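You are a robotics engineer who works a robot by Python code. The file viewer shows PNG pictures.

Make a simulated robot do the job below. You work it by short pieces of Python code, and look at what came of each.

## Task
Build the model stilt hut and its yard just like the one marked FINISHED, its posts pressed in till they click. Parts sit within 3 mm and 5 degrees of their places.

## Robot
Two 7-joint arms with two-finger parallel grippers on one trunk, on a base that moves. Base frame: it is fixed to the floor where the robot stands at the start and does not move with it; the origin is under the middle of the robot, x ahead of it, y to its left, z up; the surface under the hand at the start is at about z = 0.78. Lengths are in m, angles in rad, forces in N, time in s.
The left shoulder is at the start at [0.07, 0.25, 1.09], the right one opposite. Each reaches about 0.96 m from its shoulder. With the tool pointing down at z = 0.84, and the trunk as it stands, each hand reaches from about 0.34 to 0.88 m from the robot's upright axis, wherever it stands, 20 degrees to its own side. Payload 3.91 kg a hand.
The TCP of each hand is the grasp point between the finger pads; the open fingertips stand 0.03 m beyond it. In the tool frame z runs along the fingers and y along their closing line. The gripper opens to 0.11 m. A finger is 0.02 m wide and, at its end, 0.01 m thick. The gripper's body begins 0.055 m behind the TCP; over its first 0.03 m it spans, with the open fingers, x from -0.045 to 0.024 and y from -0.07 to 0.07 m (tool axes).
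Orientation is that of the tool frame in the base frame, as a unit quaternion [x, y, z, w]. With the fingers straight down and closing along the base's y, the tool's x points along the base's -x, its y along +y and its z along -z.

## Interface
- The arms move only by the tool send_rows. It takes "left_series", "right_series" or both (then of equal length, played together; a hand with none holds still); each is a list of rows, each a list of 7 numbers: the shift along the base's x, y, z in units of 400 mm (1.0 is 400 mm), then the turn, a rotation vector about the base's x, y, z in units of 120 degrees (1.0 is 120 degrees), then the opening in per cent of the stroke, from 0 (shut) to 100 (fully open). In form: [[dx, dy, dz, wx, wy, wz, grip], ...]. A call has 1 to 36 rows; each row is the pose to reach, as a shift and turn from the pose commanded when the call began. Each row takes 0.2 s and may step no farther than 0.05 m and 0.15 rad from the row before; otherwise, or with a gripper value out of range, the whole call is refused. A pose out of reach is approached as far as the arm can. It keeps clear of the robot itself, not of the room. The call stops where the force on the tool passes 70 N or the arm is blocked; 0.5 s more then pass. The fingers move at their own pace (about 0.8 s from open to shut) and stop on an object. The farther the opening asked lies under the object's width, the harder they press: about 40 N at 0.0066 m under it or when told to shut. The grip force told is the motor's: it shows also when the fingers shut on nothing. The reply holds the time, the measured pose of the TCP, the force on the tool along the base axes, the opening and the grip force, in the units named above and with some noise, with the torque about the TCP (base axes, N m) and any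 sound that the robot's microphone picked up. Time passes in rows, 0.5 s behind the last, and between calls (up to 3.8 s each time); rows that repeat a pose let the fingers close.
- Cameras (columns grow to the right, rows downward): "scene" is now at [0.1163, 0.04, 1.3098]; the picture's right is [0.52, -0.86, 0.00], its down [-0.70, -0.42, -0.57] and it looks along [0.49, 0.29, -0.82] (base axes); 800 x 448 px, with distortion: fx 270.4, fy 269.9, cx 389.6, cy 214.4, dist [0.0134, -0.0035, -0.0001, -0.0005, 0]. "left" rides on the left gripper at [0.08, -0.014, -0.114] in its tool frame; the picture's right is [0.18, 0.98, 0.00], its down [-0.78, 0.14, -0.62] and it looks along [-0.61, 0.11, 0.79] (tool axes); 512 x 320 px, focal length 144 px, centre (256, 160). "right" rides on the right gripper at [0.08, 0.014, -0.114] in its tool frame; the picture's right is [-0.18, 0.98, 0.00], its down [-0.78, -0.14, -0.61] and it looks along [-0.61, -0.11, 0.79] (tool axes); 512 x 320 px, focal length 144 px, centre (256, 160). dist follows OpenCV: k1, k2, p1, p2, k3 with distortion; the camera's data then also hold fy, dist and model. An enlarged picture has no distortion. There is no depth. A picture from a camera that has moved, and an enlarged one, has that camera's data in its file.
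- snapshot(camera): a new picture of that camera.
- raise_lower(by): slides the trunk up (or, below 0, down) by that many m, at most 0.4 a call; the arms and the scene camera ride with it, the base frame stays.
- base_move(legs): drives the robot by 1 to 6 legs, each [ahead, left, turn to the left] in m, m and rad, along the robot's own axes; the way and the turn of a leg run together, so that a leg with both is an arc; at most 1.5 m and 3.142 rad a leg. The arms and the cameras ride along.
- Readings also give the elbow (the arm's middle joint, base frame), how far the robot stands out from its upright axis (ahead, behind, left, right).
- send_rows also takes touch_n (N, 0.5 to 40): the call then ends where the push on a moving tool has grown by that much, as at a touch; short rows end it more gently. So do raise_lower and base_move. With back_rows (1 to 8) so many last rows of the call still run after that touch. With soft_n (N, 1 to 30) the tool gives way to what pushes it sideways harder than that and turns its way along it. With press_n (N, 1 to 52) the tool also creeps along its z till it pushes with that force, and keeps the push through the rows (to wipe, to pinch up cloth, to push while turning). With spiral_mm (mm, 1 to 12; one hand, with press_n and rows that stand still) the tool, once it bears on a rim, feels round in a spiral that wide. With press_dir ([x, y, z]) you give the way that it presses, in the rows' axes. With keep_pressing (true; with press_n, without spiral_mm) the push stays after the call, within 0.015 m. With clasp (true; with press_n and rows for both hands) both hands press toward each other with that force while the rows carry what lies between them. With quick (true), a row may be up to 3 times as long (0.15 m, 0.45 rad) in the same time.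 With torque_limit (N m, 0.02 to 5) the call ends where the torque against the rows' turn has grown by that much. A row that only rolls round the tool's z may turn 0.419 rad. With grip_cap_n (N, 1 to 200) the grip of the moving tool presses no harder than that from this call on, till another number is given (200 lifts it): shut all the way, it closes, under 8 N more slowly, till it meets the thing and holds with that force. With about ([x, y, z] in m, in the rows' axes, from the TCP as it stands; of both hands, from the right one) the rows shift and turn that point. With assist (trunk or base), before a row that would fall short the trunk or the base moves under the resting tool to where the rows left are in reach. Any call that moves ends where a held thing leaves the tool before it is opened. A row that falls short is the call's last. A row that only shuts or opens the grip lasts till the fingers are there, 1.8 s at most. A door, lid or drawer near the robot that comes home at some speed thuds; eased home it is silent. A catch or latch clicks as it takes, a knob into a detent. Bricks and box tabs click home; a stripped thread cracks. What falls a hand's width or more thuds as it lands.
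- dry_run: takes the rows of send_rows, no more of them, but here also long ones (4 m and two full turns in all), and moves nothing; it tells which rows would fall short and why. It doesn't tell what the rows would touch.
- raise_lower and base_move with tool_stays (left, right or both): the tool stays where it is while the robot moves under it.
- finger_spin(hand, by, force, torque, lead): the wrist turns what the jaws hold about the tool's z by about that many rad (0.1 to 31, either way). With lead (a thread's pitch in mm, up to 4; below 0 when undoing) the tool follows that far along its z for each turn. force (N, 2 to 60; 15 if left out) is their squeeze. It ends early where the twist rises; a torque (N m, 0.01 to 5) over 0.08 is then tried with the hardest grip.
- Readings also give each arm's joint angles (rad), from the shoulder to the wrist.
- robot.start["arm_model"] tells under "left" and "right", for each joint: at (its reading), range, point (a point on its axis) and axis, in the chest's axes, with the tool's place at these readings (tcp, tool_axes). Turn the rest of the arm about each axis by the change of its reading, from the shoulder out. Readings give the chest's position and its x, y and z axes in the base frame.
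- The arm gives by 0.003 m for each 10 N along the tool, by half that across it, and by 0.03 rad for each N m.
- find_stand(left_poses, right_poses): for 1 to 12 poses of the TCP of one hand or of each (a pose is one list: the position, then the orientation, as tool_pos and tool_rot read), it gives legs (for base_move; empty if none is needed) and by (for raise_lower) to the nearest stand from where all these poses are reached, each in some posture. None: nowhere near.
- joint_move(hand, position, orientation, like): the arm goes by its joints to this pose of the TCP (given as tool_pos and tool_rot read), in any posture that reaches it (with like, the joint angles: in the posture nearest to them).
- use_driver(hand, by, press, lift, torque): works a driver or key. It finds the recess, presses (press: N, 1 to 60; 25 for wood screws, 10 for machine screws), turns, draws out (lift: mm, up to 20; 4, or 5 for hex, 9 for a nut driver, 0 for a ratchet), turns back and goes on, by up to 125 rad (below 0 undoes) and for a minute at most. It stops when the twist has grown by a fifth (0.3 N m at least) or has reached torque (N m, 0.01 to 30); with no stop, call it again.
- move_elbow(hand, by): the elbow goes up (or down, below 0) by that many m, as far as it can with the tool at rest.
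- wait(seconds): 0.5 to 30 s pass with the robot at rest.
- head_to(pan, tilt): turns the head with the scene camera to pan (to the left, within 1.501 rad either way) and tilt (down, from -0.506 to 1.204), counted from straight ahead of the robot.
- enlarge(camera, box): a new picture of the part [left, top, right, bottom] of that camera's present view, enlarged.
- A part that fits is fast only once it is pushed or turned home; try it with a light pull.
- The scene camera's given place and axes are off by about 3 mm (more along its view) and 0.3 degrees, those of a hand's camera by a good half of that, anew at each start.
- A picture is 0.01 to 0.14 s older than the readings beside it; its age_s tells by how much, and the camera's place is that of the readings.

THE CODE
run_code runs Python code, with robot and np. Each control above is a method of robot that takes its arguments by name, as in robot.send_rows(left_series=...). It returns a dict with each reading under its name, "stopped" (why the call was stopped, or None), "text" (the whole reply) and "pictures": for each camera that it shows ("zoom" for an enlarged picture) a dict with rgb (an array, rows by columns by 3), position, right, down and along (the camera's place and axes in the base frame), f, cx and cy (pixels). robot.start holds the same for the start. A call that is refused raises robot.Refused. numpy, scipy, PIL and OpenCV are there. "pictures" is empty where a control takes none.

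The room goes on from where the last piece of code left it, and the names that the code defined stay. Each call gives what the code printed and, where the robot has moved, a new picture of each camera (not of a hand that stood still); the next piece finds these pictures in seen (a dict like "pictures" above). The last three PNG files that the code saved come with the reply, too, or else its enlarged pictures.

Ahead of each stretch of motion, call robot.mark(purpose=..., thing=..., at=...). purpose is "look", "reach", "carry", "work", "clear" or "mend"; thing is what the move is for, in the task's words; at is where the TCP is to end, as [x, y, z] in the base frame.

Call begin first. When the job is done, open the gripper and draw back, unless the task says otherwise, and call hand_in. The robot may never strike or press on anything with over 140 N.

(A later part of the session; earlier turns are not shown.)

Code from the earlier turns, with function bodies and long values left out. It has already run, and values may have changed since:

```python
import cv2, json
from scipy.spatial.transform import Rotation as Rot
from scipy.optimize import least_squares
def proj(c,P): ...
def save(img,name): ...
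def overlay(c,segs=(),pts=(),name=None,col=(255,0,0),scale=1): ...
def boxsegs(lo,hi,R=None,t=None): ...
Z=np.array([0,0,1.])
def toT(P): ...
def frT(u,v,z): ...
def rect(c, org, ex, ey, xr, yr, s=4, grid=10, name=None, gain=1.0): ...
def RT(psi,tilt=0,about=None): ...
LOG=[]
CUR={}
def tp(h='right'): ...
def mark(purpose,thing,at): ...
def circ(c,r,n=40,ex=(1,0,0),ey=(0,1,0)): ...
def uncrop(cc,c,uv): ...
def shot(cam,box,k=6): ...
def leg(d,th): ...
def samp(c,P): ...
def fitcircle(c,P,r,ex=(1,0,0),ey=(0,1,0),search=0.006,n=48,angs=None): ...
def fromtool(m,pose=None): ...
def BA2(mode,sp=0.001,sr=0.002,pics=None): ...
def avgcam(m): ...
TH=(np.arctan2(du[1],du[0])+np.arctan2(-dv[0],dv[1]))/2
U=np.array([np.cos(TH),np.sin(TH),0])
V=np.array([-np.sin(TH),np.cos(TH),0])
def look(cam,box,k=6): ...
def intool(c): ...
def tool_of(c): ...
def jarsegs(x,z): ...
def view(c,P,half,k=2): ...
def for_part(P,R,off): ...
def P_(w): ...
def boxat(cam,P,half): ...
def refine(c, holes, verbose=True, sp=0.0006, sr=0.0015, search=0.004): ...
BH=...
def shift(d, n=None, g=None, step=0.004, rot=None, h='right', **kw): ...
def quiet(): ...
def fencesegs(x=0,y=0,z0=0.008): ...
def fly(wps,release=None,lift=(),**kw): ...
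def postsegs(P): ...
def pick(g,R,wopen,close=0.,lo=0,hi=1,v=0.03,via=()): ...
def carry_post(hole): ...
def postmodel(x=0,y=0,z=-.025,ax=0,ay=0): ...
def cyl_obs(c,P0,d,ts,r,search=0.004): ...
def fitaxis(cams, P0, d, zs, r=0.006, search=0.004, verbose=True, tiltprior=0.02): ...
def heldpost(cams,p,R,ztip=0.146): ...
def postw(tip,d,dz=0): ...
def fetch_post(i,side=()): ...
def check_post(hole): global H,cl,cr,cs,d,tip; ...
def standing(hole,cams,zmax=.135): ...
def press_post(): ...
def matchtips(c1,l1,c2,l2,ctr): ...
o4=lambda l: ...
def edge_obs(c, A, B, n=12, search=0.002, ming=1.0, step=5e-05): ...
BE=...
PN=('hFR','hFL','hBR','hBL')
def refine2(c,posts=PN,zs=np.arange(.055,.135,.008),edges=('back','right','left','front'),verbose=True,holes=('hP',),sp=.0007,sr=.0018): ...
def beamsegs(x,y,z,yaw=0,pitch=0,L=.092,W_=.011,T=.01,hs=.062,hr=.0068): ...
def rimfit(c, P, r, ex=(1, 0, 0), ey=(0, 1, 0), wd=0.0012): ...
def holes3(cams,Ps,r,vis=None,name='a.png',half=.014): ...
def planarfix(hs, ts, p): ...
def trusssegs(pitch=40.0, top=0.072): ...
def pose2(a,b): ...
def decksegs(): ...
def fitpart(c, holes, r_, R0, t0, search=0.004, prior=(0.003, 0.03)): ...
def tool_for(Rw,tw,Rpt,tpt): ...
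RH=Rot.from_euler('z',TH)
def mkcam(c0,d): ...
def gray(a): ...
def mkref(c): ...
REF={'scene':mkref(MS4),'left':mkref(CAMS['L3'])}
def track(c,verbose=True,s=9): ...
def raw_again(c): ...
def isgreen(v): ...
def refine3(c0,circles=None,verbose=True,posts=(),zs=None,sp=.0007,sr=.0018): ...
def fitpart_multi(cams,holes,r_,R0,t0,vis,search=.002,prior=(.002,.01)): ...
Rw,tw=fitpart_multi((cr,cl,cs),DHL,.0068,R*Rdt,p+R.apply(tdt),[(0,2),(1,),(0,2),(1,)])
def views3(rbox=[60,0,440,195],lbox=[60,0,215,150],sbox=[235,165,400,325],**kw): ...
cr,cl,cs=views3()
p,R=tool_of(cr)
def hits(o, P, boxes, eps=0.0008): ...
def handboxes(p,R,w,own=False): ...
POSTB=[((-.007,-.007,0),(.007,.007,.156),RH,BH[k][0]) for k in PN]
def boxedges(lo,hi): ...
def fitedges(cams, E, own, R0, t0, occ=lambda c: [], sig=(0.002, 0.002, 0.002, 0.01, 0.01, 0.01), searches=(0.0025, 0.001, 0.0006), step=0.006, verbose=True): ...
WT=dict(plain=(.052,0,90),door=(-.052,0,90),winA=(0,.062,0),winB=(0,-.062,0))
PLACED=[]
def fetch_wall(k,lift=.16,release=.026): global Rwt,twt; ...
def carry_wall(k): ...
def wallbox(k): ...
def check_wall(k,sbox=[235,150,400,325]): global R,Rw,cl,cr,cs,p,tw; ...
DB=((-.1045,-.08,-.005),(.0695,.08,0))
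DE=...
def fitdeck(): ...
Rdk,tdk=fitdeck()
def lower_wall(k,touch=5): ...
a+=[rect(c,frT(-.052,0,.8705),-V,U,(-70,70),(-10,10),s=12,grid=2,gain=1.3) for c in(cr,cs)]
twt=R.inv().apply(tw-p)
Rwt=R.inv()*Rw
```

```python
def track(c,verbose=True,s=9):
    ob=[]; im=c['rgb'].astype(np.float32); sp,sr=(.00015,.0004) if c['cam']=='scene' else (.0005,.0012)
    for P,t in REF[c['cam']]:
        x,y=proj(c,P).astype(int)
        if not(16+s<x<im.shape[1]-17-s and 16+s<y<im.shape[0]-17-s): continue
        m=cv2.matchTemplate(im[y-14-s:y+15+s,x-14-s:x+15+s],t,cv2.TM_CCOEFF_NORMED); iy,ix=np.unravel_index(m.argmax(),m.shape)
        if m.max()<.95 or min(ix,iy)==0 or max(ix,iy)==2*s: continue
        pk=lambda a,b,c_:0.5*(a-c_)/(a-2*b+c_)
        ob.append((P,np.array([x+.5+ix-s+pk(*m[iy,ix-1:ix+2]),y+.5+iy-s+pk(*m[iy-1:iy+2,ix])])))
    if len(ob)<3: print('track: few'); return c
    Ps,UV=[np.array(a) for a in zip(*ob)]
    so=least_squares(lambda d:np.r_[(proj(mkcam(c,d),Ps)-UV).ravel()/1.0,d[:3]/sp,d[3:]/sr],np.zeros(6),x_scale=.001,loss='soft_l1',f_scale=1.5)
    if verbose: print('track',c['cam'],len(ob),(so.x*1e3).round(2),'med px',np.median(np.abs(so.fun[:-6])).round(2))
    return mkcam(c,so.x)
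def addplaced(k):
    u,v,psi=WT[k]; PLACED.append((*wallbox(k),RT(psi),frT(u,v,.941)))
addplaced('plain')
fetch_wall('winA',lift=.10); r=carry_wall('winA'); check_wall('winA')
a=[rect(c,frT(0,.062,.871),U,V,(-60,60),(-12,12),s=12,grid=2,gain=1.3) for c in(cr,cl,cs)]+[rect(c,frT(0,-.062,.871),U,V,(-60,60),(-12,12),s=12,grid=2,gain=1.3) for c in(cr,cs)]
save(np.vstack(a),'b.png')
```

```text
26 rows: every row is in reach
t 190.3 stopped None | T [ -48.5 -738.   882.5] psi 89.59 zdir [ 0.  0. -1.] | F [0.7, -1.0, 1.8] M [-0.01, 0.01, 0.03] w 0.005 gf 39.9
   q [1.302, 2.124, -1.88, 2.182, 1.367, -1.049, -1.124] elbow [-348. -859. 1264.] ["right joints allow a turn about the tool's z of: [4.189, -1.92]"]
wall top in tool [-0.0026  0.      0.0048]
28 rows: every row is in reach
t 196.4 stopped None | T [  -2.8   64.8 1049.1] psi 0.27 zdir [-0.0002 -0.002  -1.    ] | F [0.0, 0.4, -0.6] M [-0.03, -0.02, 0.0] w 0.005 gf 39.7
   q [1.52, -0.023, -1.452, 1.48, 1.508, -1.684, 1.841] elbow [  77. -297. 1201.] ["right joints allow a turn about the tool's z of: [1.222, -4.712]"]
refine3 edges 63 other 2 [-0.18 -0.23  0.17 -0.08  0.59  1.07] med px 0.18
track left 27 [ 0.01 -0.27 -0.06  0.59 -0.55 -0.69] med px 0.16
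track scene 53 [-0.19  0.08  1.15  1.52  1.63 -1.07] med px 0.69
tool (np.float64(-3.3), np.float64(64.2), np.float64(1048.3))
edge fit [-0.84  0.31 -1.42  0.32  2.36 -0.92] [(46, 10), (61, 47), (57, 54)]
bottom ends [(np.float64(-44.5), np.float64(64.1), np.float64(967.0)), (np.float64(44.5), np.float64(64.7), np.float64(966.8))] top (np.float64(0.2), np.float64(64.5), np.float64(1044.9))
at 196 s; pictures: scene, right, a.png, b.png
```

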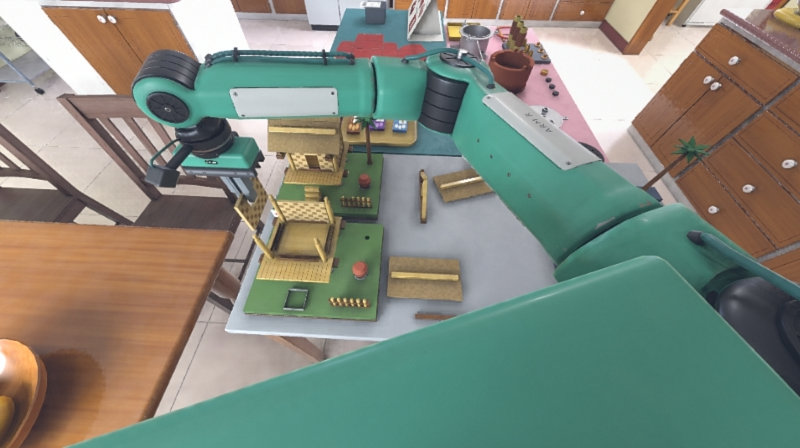

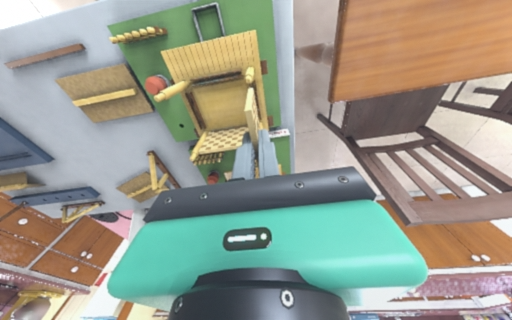

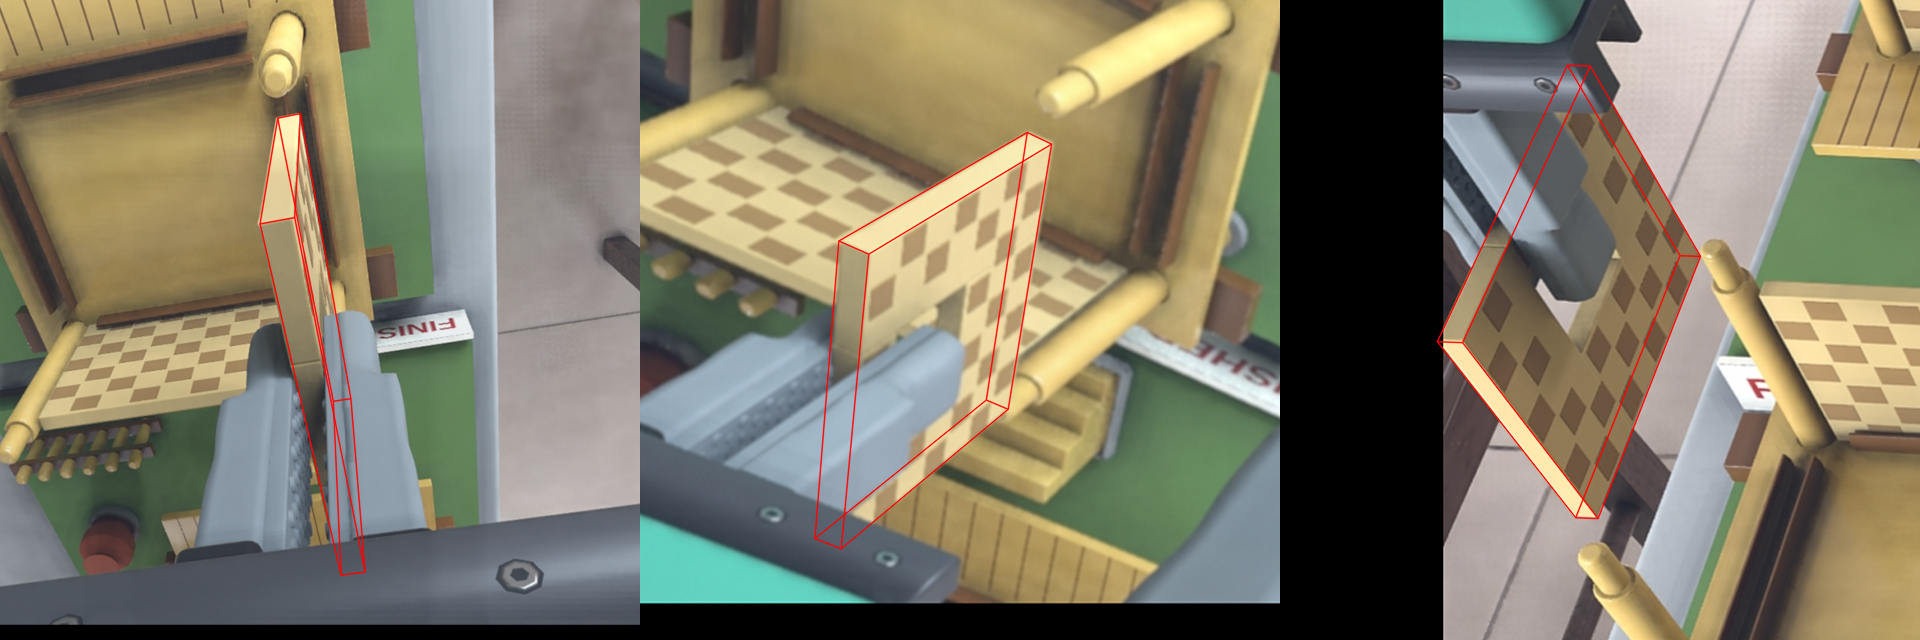

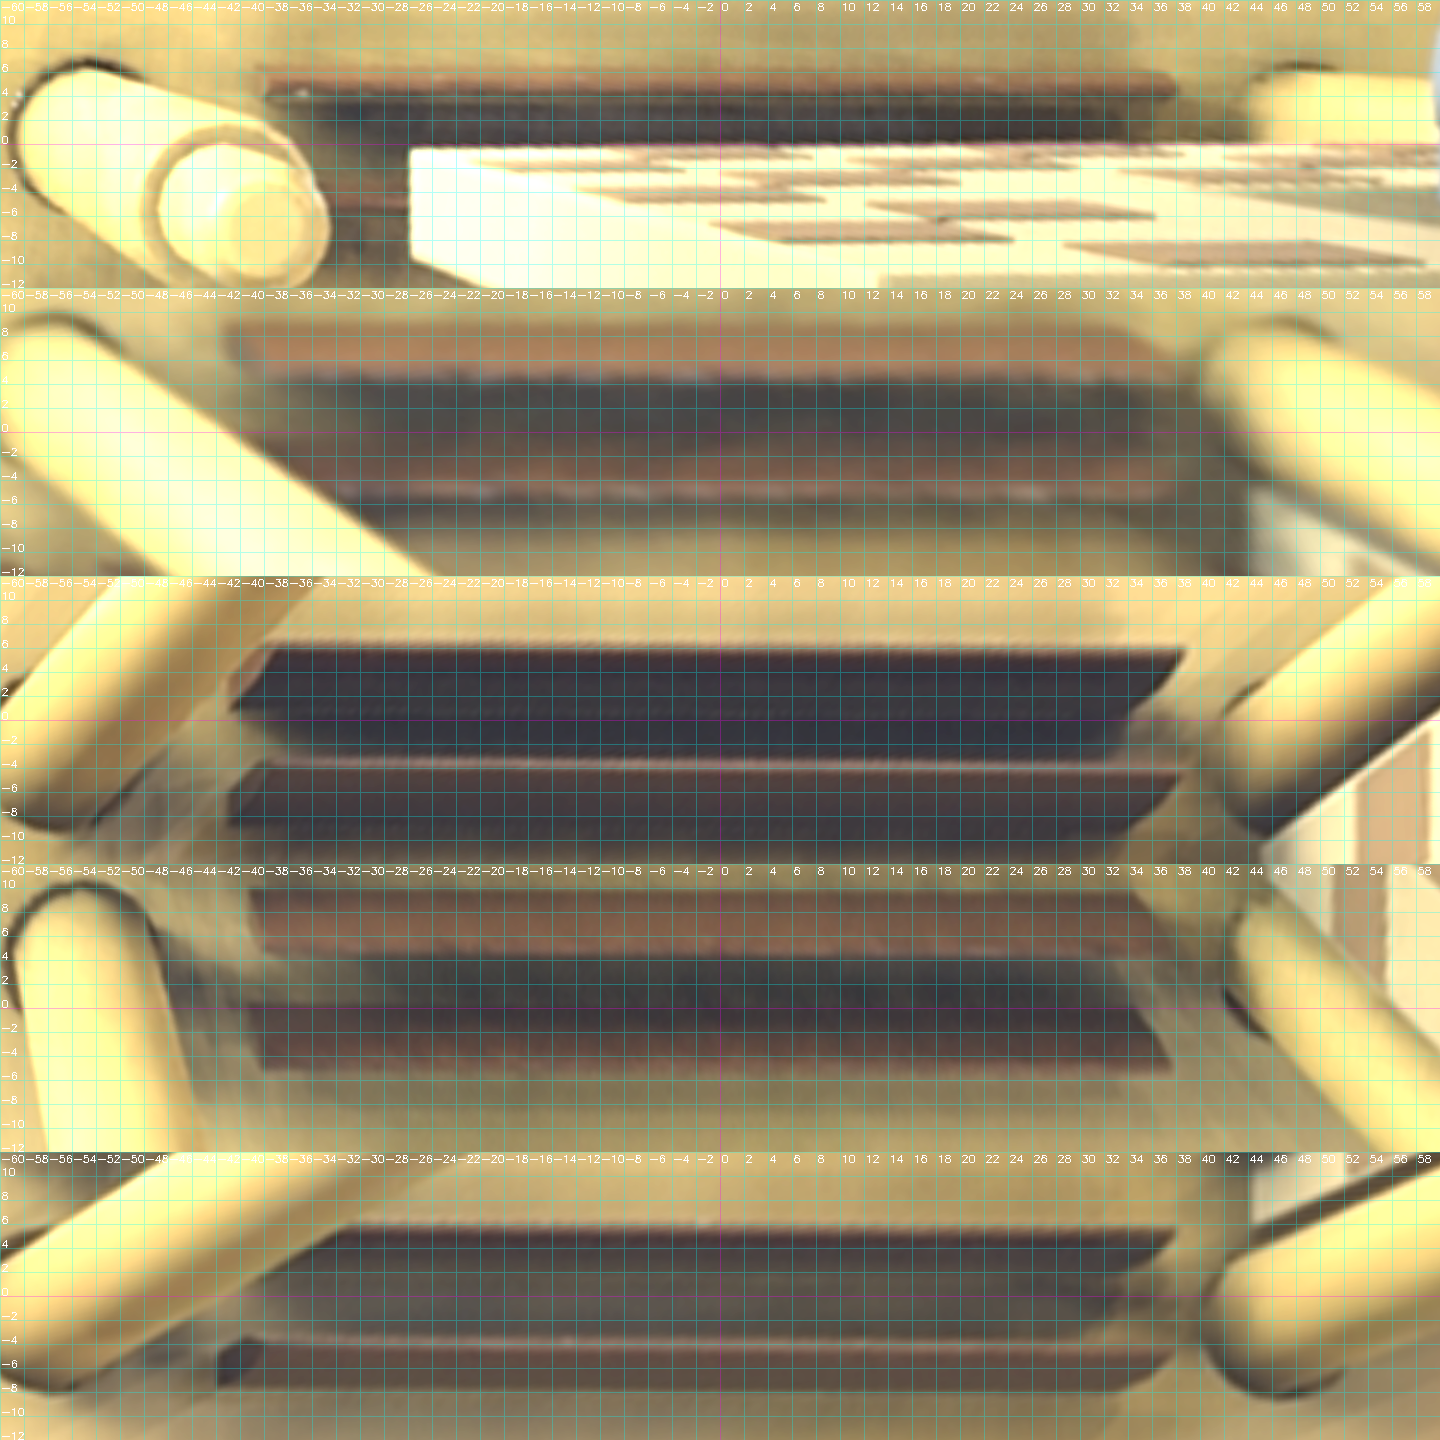

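```python
print([ (l['t'],l['trunk travel left (down, up)'][1],l['chest position']) for l in LOG[::6]])
def refine4(c0,occ,circles=None,verbose=True,zs=np.arange(.07,.135,.008),sp=.0007,sr=.0018,posts=PN):
    circles=[BH['hP']] if circles is None else circles; x=np.zeros(6); bx=occ(c0); o=c0['position']
    for sr_ in(0.002,0.0009):
        c=mkcam(c0,x); L=[]
        for k,(A,B) in BE.items():
            inw=(U if k=='front' else -U if k=='back' else V if k=='right' else -V)
            for P,nn,s,px in edge_obs(c,A,B,24,sr_):
                col,ok=samp(c,np.array([[P+inw*.002,P+inw*.005,P-inw*.003]]))
                if not(isgreen(col[0,0]) and isgreen(col[0,1])) or col[0,2,0]>col[0,2,2]*1.25 or hits(o,P,bx): continue
                if k=='front' and c['cam']!='right': continue
                if k=='left' and c['cam']=='left': continue
                a=proj(c,P+nn*s); n2=proj(c,P+nn*(s+1e-4))-a; L.append((P,a,n2/np.linalg.norm(n2),.8))
        ne=len(L)
        for k in posts:
            B=BH[k][0]; ob=[b for b in bx if np.linalg.norm(b[3]-B)>1e-6]
            for Q,nn,px,w in cyl_obs(c,B,Z,zs,.006,sr_):
                if hits(o,Q+nn*.0065,ob) or hits(o,Q-nn*.0065,ob) or abs(w-.012)>.0007: continue
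                a=proj(c,Q); n2=proj(c,Q+nn*1e-4)-a; L.append((np.r_[B[:2],Q[2]],a,n2/np.linalg.norm(n2),.6))
        for P,r_ in circles:
            if (P-c['position'])@c['along']>.03:
                f=fitcircle(c,P,r_,search=.003)
                if f is not None and abs(f[1]/r_-1)<.08 and f[2]<.00012:
                    a=proj(c,f[0]); L+=[(P,a,np.array([1.,0]),.2),(P,a,np.array([0,1.]),.2)]
        if len(L)<2: print('no landmarks'); return c0
        Ps,As,Ns,Sg=[np.array(a) for a in zip(*L)]
        so=least_squares(lambda d:np.r_[((proj(mkcam(c0,d),Ps)-As)*Ns).sum(1)/Sg,d[:3]/sp,d[3:]/sr],x,x_scale=.001,loss='cauchy',f_scale=1.5); x=so.x
    f=np.abs(so.fun[:-6]*Sg)
    if verbose: print('refine',c0['cam'],'edges',ne,'other',len(L)-ne,(x*1e3).round(2),'inl',int((f<1).sum()),'med px',np.median(f).round(2))
    return mkcam(c0,x)
DECKB=[(*DB,RH,frT(0,0,.8625))]
def occ_now(held=()):
    p,R=tp(); return lambda c:handboxes(p,R,CUR['right_width'],c['cam']=='right')+POSTB+PLACED+DECKB+[(lo,hi,R*Rp,p+R.apply(t)) for lo,hi,Rp,t in held]
def views3(rbox=[60,0,440,195],lbox=[60,0,215,150],sbox=[225,150,400,325],held=(),**kw):
    o=occ_now(held)
    return [refine4(look(c,b),o,**dict(kw,**(dict(sp=.0003,sr=.0007) if c=='scene' else {}))) for c,b in(('right',rbox),('left',lbox),('scene',sbox))]
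def check_wall(k):
    global cr,cl,cs,p,R,Rw,tw
    b=wallbox(k); cr,cl,cs=views3(held=[(*b,Rwt,twt)]); p,R=tool_of(cr); print('tool',P_(p))
    Rw,tw=fitedges((cr,cl,cs),boxedges(*b),[b],R*Rwt,p+R.apply(twt),occ_now(),sig=(.002,.0005,.002,.004,.01,.004))
    print('bottom ends',[P_(tw+Rw.apply([s*b[1][0],0,.078])) for s in(1,-1)],'top',P_(tw))
    save(np.hstack([overlay(view(c,tw+Rw.apply([0,0,.05]),0.085,640),boxsegs(*b,Rw,tw)) for c in(cr,cl,cs)]),'a.png')
check_wall('winA')
a=[rect(c,frT(0,.062,.871),U,V,(-60,60),(-12,12),s=12,grid=2,gain=1.3) for c in(cr,cl,cs)]+[rect(c,frT(0,-.062,.871),U,V,(-60,60),(-12,12),s=12,grid=2,gain=1.3) for c in(cr,cs)]
save(np.vstack(a),'b.png')
```

```text
[(0.0, 0.415, [0.0042, 0.0038, 1.0906]), (14.3, 0.295, [-0.093, 0.4349, 1.2096]), (39.1, 0.3, [-0.0915, 0.4333, 1.2054]), (66.0, 0.289, [-0.0928, 0.4359, 1.2164]), (100.2, 0.29, [-0.0931, 0.4344, 1.2151]), (128.0, 0.293, [-0.0914, 0.4321, 1.2123]), (151.0, 0.295, [-0.0926, 0.4336, 1.2085]), (183.1, 0.29, [-0.0923, 0.4352, 1.2142])]
refine right edges 63 other 21 [-0.24 -0.01  0.05 -0.67  0.4   1.06] inl 84 med px 0.15
refine left edges 27 other 28 [-0.07 -0.94 -0.43  1.16 -1.2  -0.64] inl 55 med px 0.2
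refine scene edges 39 other 30 [-0.16  0.3  -0.15  0.08  0.23  0.27] inl 69 med px 0.1
tool (np.float64(-3.3), np.float64(64.4), np.float64(1048.2))
edge fit [-1.03 -0.16 -0.64 -0.7   4.39  0.04] [(47, 40), (53, 44), (61, 60)]
bottom ends [(np.float64(-44.5), np.float64(63.9), np.float64(966.2)), (np.float64(44.5), np.float64(64.3), np.float64(965.8))] top (np.float64(0.4), np.float64(64.2), np.float64(1044.0))
at 196 s; pictures: a.png, b.png
```

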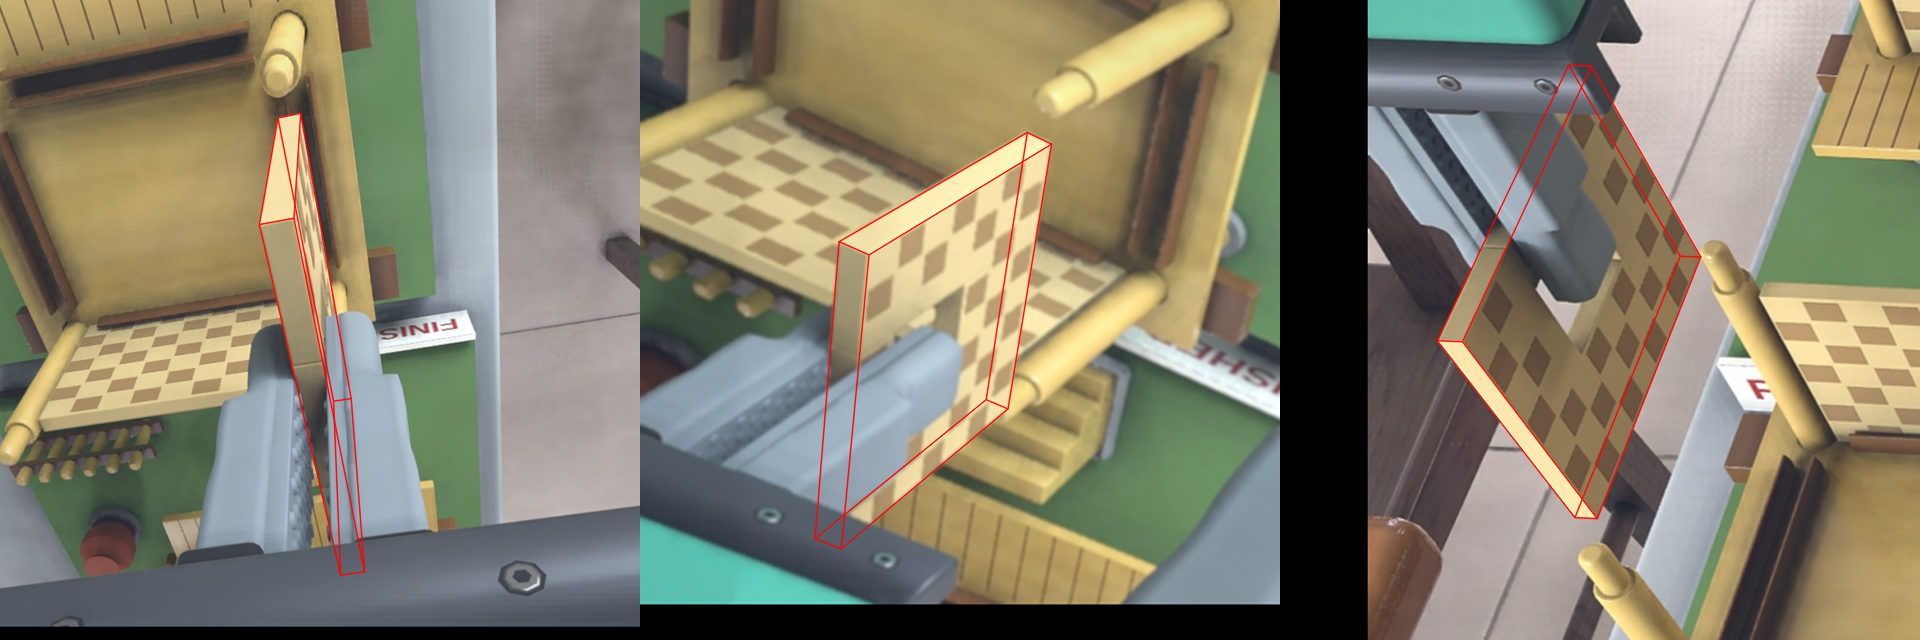

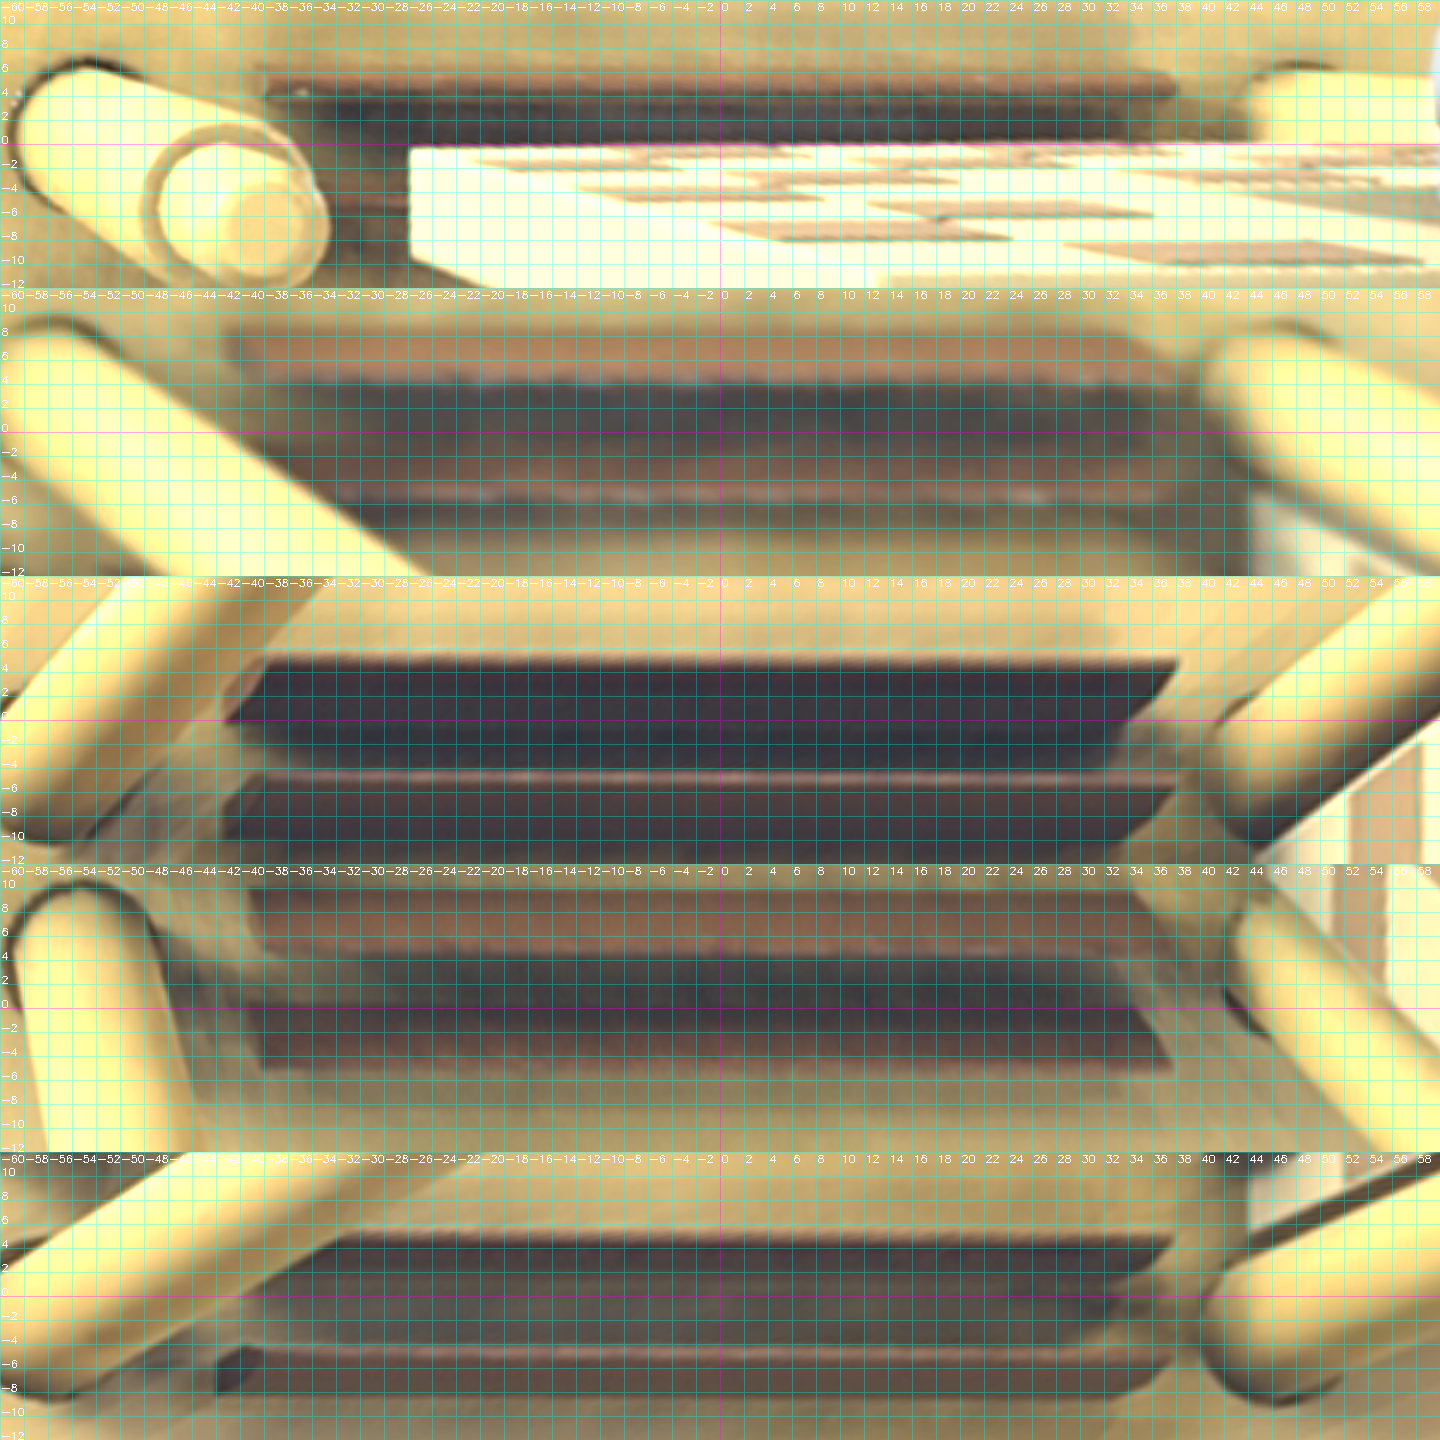

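```python
tdk=frT(-.0004,-.0002,.8625); Rdk=Rot.from_euler('z',TH-.003)
def after_wall(k):
    global cr,cl,cs,p,R
    Rp,tq=R.inv()*Rw,R.inv().apply(tw-p); b=wallbox(k)
    cr,cl,cs=views3(held=[(*b,Rp,tq)]); p,R=tool_of(cr); R2,t2=R*Rp,p+R.apply(tq)
    print('tool',P_(p),'bottom ends',[P_(t2+R2.apply([s*b[1][0],0,.078])) for s in(1,-1)])
    save(np.hstack([view(c,t2+R2.apply([0,0,.05]),0.085,640)['rgb'] for c in(cr,cl,cs)]),'a.png')
r=lower_wall('winA'); after_wall('winA')
```

```text
fix mm [-0.02 -2.3 ] yaw mrad -7.8
t 201.7 stopped stopped in row 23 (right hand): the force on the tool changed by as much as was asked; the commanded pose now lies on the row's line, as far along as the tool got | T [ -2.4  61.7 943.8] psi -0.2 zdir [ 0.0058 -0.0026 -1.    ] | F [0.4, 0.4, 0.4] M [-0.01, 0.01, 0.01] w 0.005 gf 40.1
   q [1.389, -0.016, -1.566, 1.466, 1.381, -1.562, 1.838] elbow [  71. -305. 1148.] ["right joints allow a turn about the tool's z of: [1.222, -4.712]", "stopped in row 23 (right hand): the force on the tool changed by as much as was asked; the commanded pose now lies on the row's line, as far along as the tool got"]
refine right edges 44 other 20 [-0.86  0.42  1.35 -0.83 -0.53 -0.62] inl 64 med px 0.21
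refine left edges 24 other 19 [-0.2  -0.41 -0.23  0.6  -0.95 -0.81] inl 43 med px 0.2
refine scene edges 39 other 29 [-0.14  0.36 -0.18  0.08  0.28  0.34] inl 68 med px 0.09
tool (np.float64(-2.9), np.float64(62.4), np.float64(945.7)) bottom ends [(np.float64(-43.5), np.float64(62.2), np.float64(863.4)), (np.float64(45.5), np.float64(61.9), np.float64(863.7))]
at 202 s; pictures: scene, right, a.png
```

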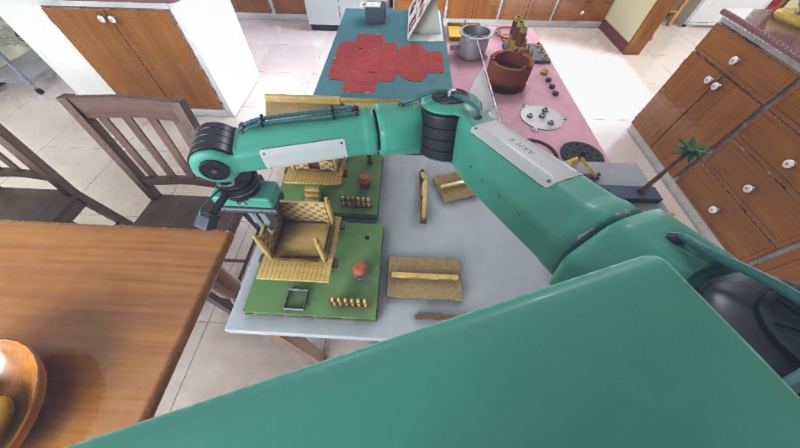

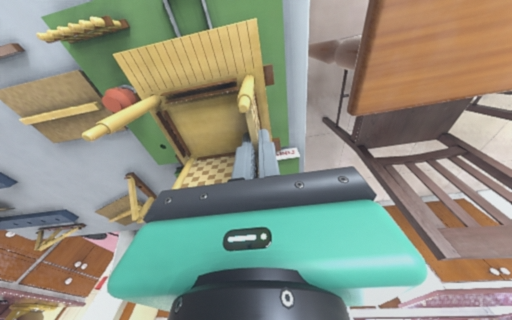

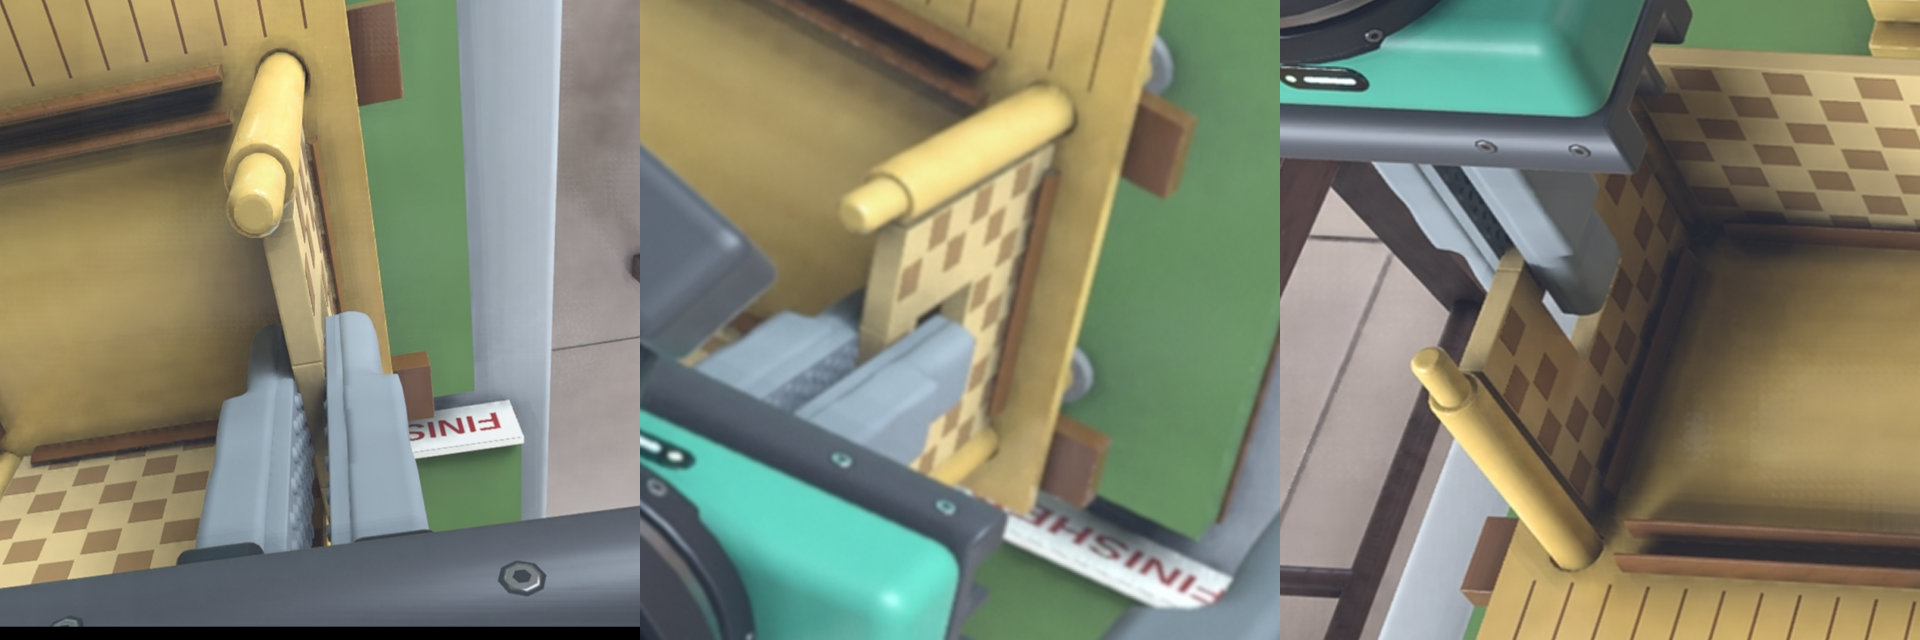

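```python
addplaced('winA'); fetch_wall('winB',lift=.10); r=carry_wall('winB'); check_wall('winB')
```

```text
32 rows: every row is in reach
t 209.2 stopped None | T [ -48.2 -895.3  885. ] psi 89.75 zdir [-0.0056  0.0005 -1.    ] | F [-0.2, -0.5, -0.5] M [0.0, 0.03, 0.01] w 0.0048 gf 39.4
   q [1.395, 2.187, -1.897, 1.784, 1.576, -1.094, -1.637] elbow [-373. -852. 1247.] ["right joints allow a turn about the tool's z of: [4.538, -1.222]"]
wall top in tool [0.     0.     0.0073]
29 rows: every row is in reach
t 216.2 stopped None | T [   0.4  -62.3 1052.1] psi 0.38 zdir [-0.0007 -0.008  -1.    ] | F [-0.1, 0.0, -0.4] M [-0.02, 0.0, 0.0] w 0.0047 gf 40.0
   q [1.522, 0.286, -1.47, 1.868, 1.553, -1.672, 1.923] elbow [ 108. -414. 1208.] ["right joints allow a turn about the tool's z of: [1.047, -4.887]"]
refine right edges 37 other 21 [-0.09 -0.53  0.67  0.81 -0.5  -0.55] inl 58 med px 0.06
refine left edges 24 other 22 [-0.11  0.19  0.02  0.87 -1.4  -0.42] inl 46 med px 0.18
refine scene edges 39 other 28 [-0.16  0.32 -0.16  0.04  0.21  0.26] inl 67 med px 0.1
tool (np.float64(-0.4), np.float64(-63.2), np.float64(1052.2))
edge fit [-1.01 -0.1  -0.93 -1.91  1.7   0.05] [(47, 34), (64, 53), (53, 51)]
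bottom ends [(np.float64(-44.1), np.float64(-63.9), np.float64(968.0)), (np.float64(44.9), np.float64(-63.3), np.float64(967.7))] top (np.float64(0.6), np.float64(-63.3), np.float64(1045.8))
at 216 s; pictures: scene, right, a.png
```

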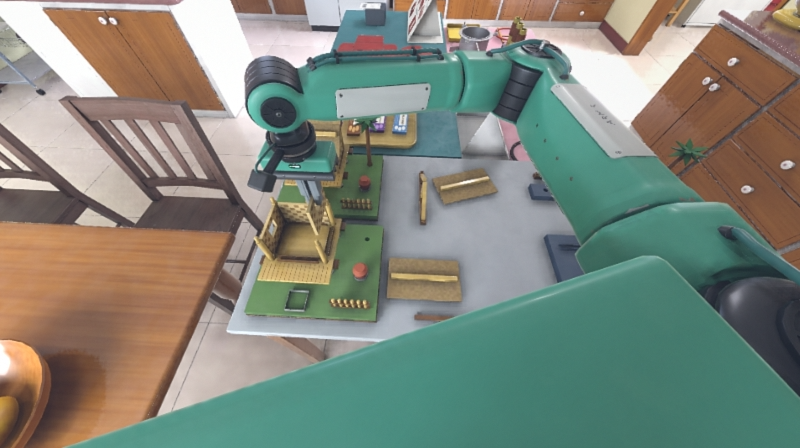

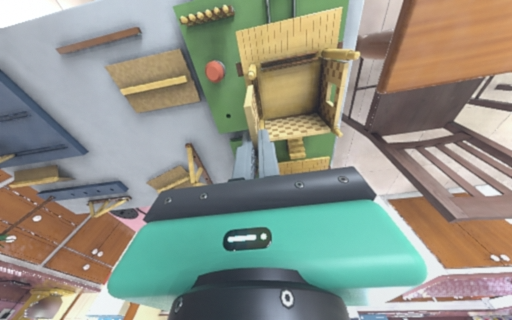

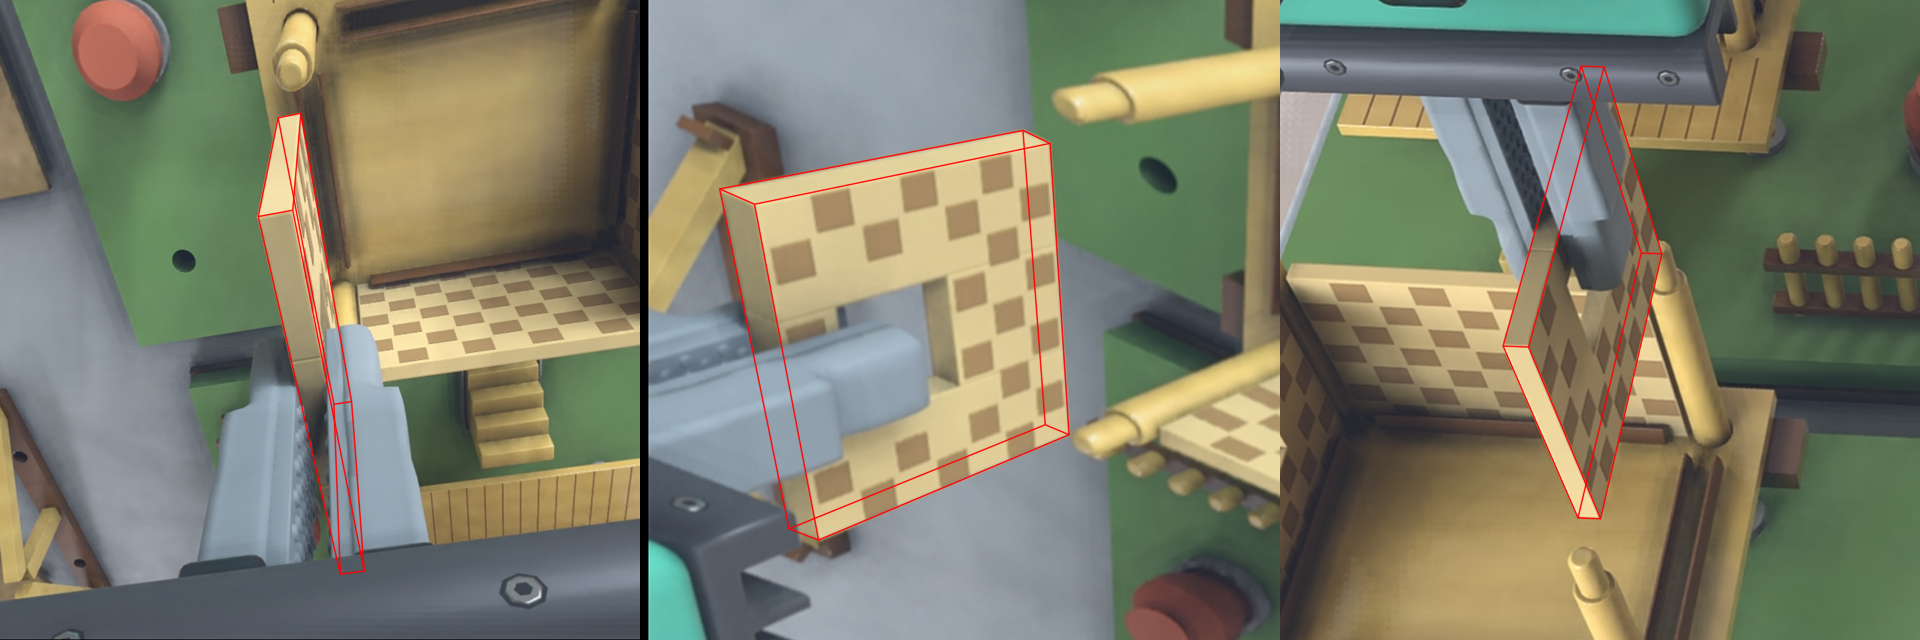

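```python
r=lower_wall('winB'); after_wall('winB')
```

```text
fix mm [-0.38  1.42] yaw mrad -9.1
t 221.5 stopped stopped in row 23 (right hand): the force on the tool changed by as much as was asked; the commanded pose now lies on the row's line, as far along as the tool got | T [ -0.5 -62.3 947.7] psi -0.43 zdir [ 0.0038 -0.0024 -1.    ] | F [0.7, 0.7, 0.7] M [0.0, -0.01, 0.01] w 0.0047 gf 39.9
   q [1.384, 0.288, -1.593, 1.847, 1.374, -1.546, 1.92] elbow [ 102. -420. 1151.] ["right joints allow a turn about the tool's z of: [1.047, -4.887]", "stopped in row 23 (right hand): the force on the tool changed by as much as was asked; the commanded pose now lies on the row's line, as far along as the tool got"]
refine right edges 27 other 20 [-0.23 -0.05  0.03  0.96 -0.49 -0.54] inl 44 med px 0.12
refine left edges 21 other 19 [ 0.02  0.27 -0.07  0.92 -1.14 -0.91] inl 40 med px 0.18
refine scene edges 39 other 20 [-0.16  0.29 -0.19  0.09  0.25  0.43] inl 59 med px 0.12
tool (np.float64(-1.1), np.float64(-62.1), np.float64(947.3)) bottom ends [(np.float64(-44.5), np.float64(-61.8), np.float64(862.9)), (np.float64(44.5), np.float64(-62.5), np.float64(863.0))]
at 222 s; pictures: scene, right, a.png
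```

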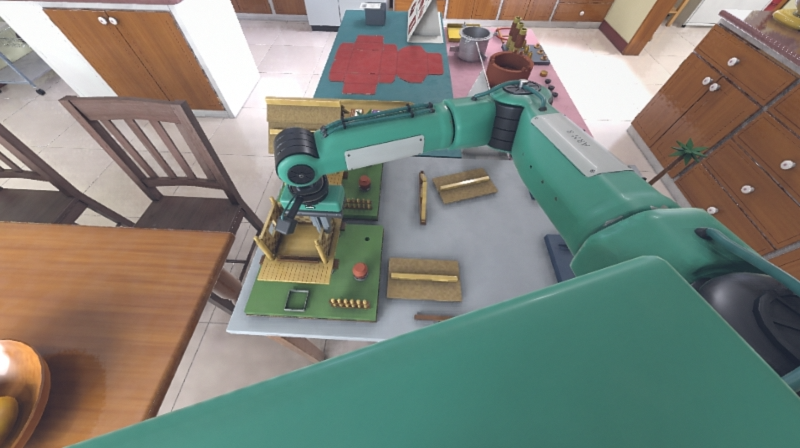

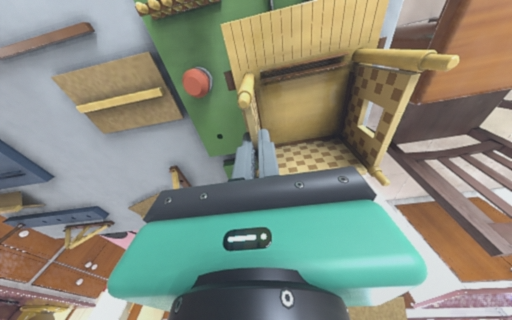

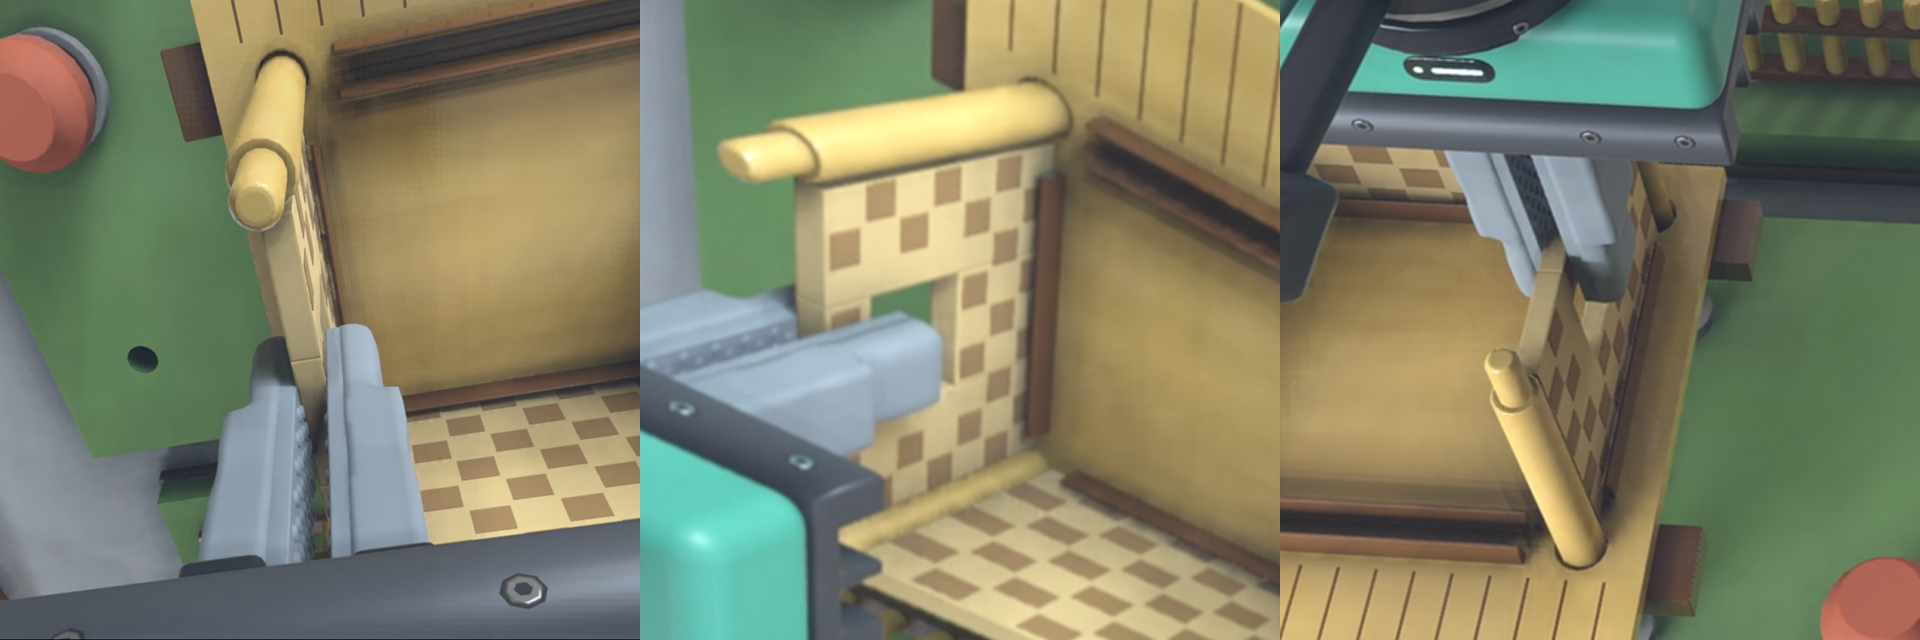

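```python
addplaced('winB'); fetch_wall('door',lift=.10); crs=look('right',[270,0,480,190]); r=carry_wall('door'); check_wall('door')
```

```text
30 rows: every row is in reach
t 229.6 stopped None | T [  52.7 -894.   882.8] psi 89.91 zdir [-0.0069  0.0021 -1.    ] | F [0.3, -0.3, 0.1] M [0.03, -0.03, -0.02] w 0.0051 gf 39.7
   q [1.335, 1.943, -1.829, 1.588, 1.66, -1.098, -1.606] elbow [-274. -861. 1243.] ["right joints allow a turn about the tool's z of: [4.538, -1.396]"]
wall top in tool [0.0013 0.     0.0051]
30 rows: every row is in reach
t 236.7 stopped None | T [ -50.9    0.6 1049.1] psi 89.91 zdir [ 0.0038 -0.0046 -1.    ] | F [0.0, 0.0, -0.5] M [-0.03, -0.02, 0.01] w 0.0051 gf 40.2
   q [1.525, 0.089, -1.47, 1.775, 1.541, -1.677, 0.464] elbow [  91. -342. 1201.] ["right joints allow a turn about the tool's z of: [2.618, -3.316]"]
refine right edges 30 other 18 [-0.01 -0.81  0.77  1.27  0.46  0.35] inl 46 med px 0.1
refine left edges 18 other 19 [ 0.02  0.11 -0.03  1.03 -1.2  -1.08] inl 37 med px 0.2
refine scene edges 39 other 21 [-0.18  0.28 -0.16  0.04  0.25  0.51] inl 60 med px 0.1
tool (np.float64(-51.5), np.float64(0.6), np.float64(1050.0))
edge fit [-3.47 -0.21 -1.08 -1.5   3.72 -0.7 ] [(53, 43), (63, 51), (61, 56)]
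bottom ends [(np.float64(-51.2), np.float64(-52.2), np.float64(968.3)), (np.float64(-51.1), np.float64(56.8), np.float64(967.7))] top (np.float64(-51.3), np.float64(2.8), np.float64(1046.0))
at 237 s; pictures: scene, right, a.png
```

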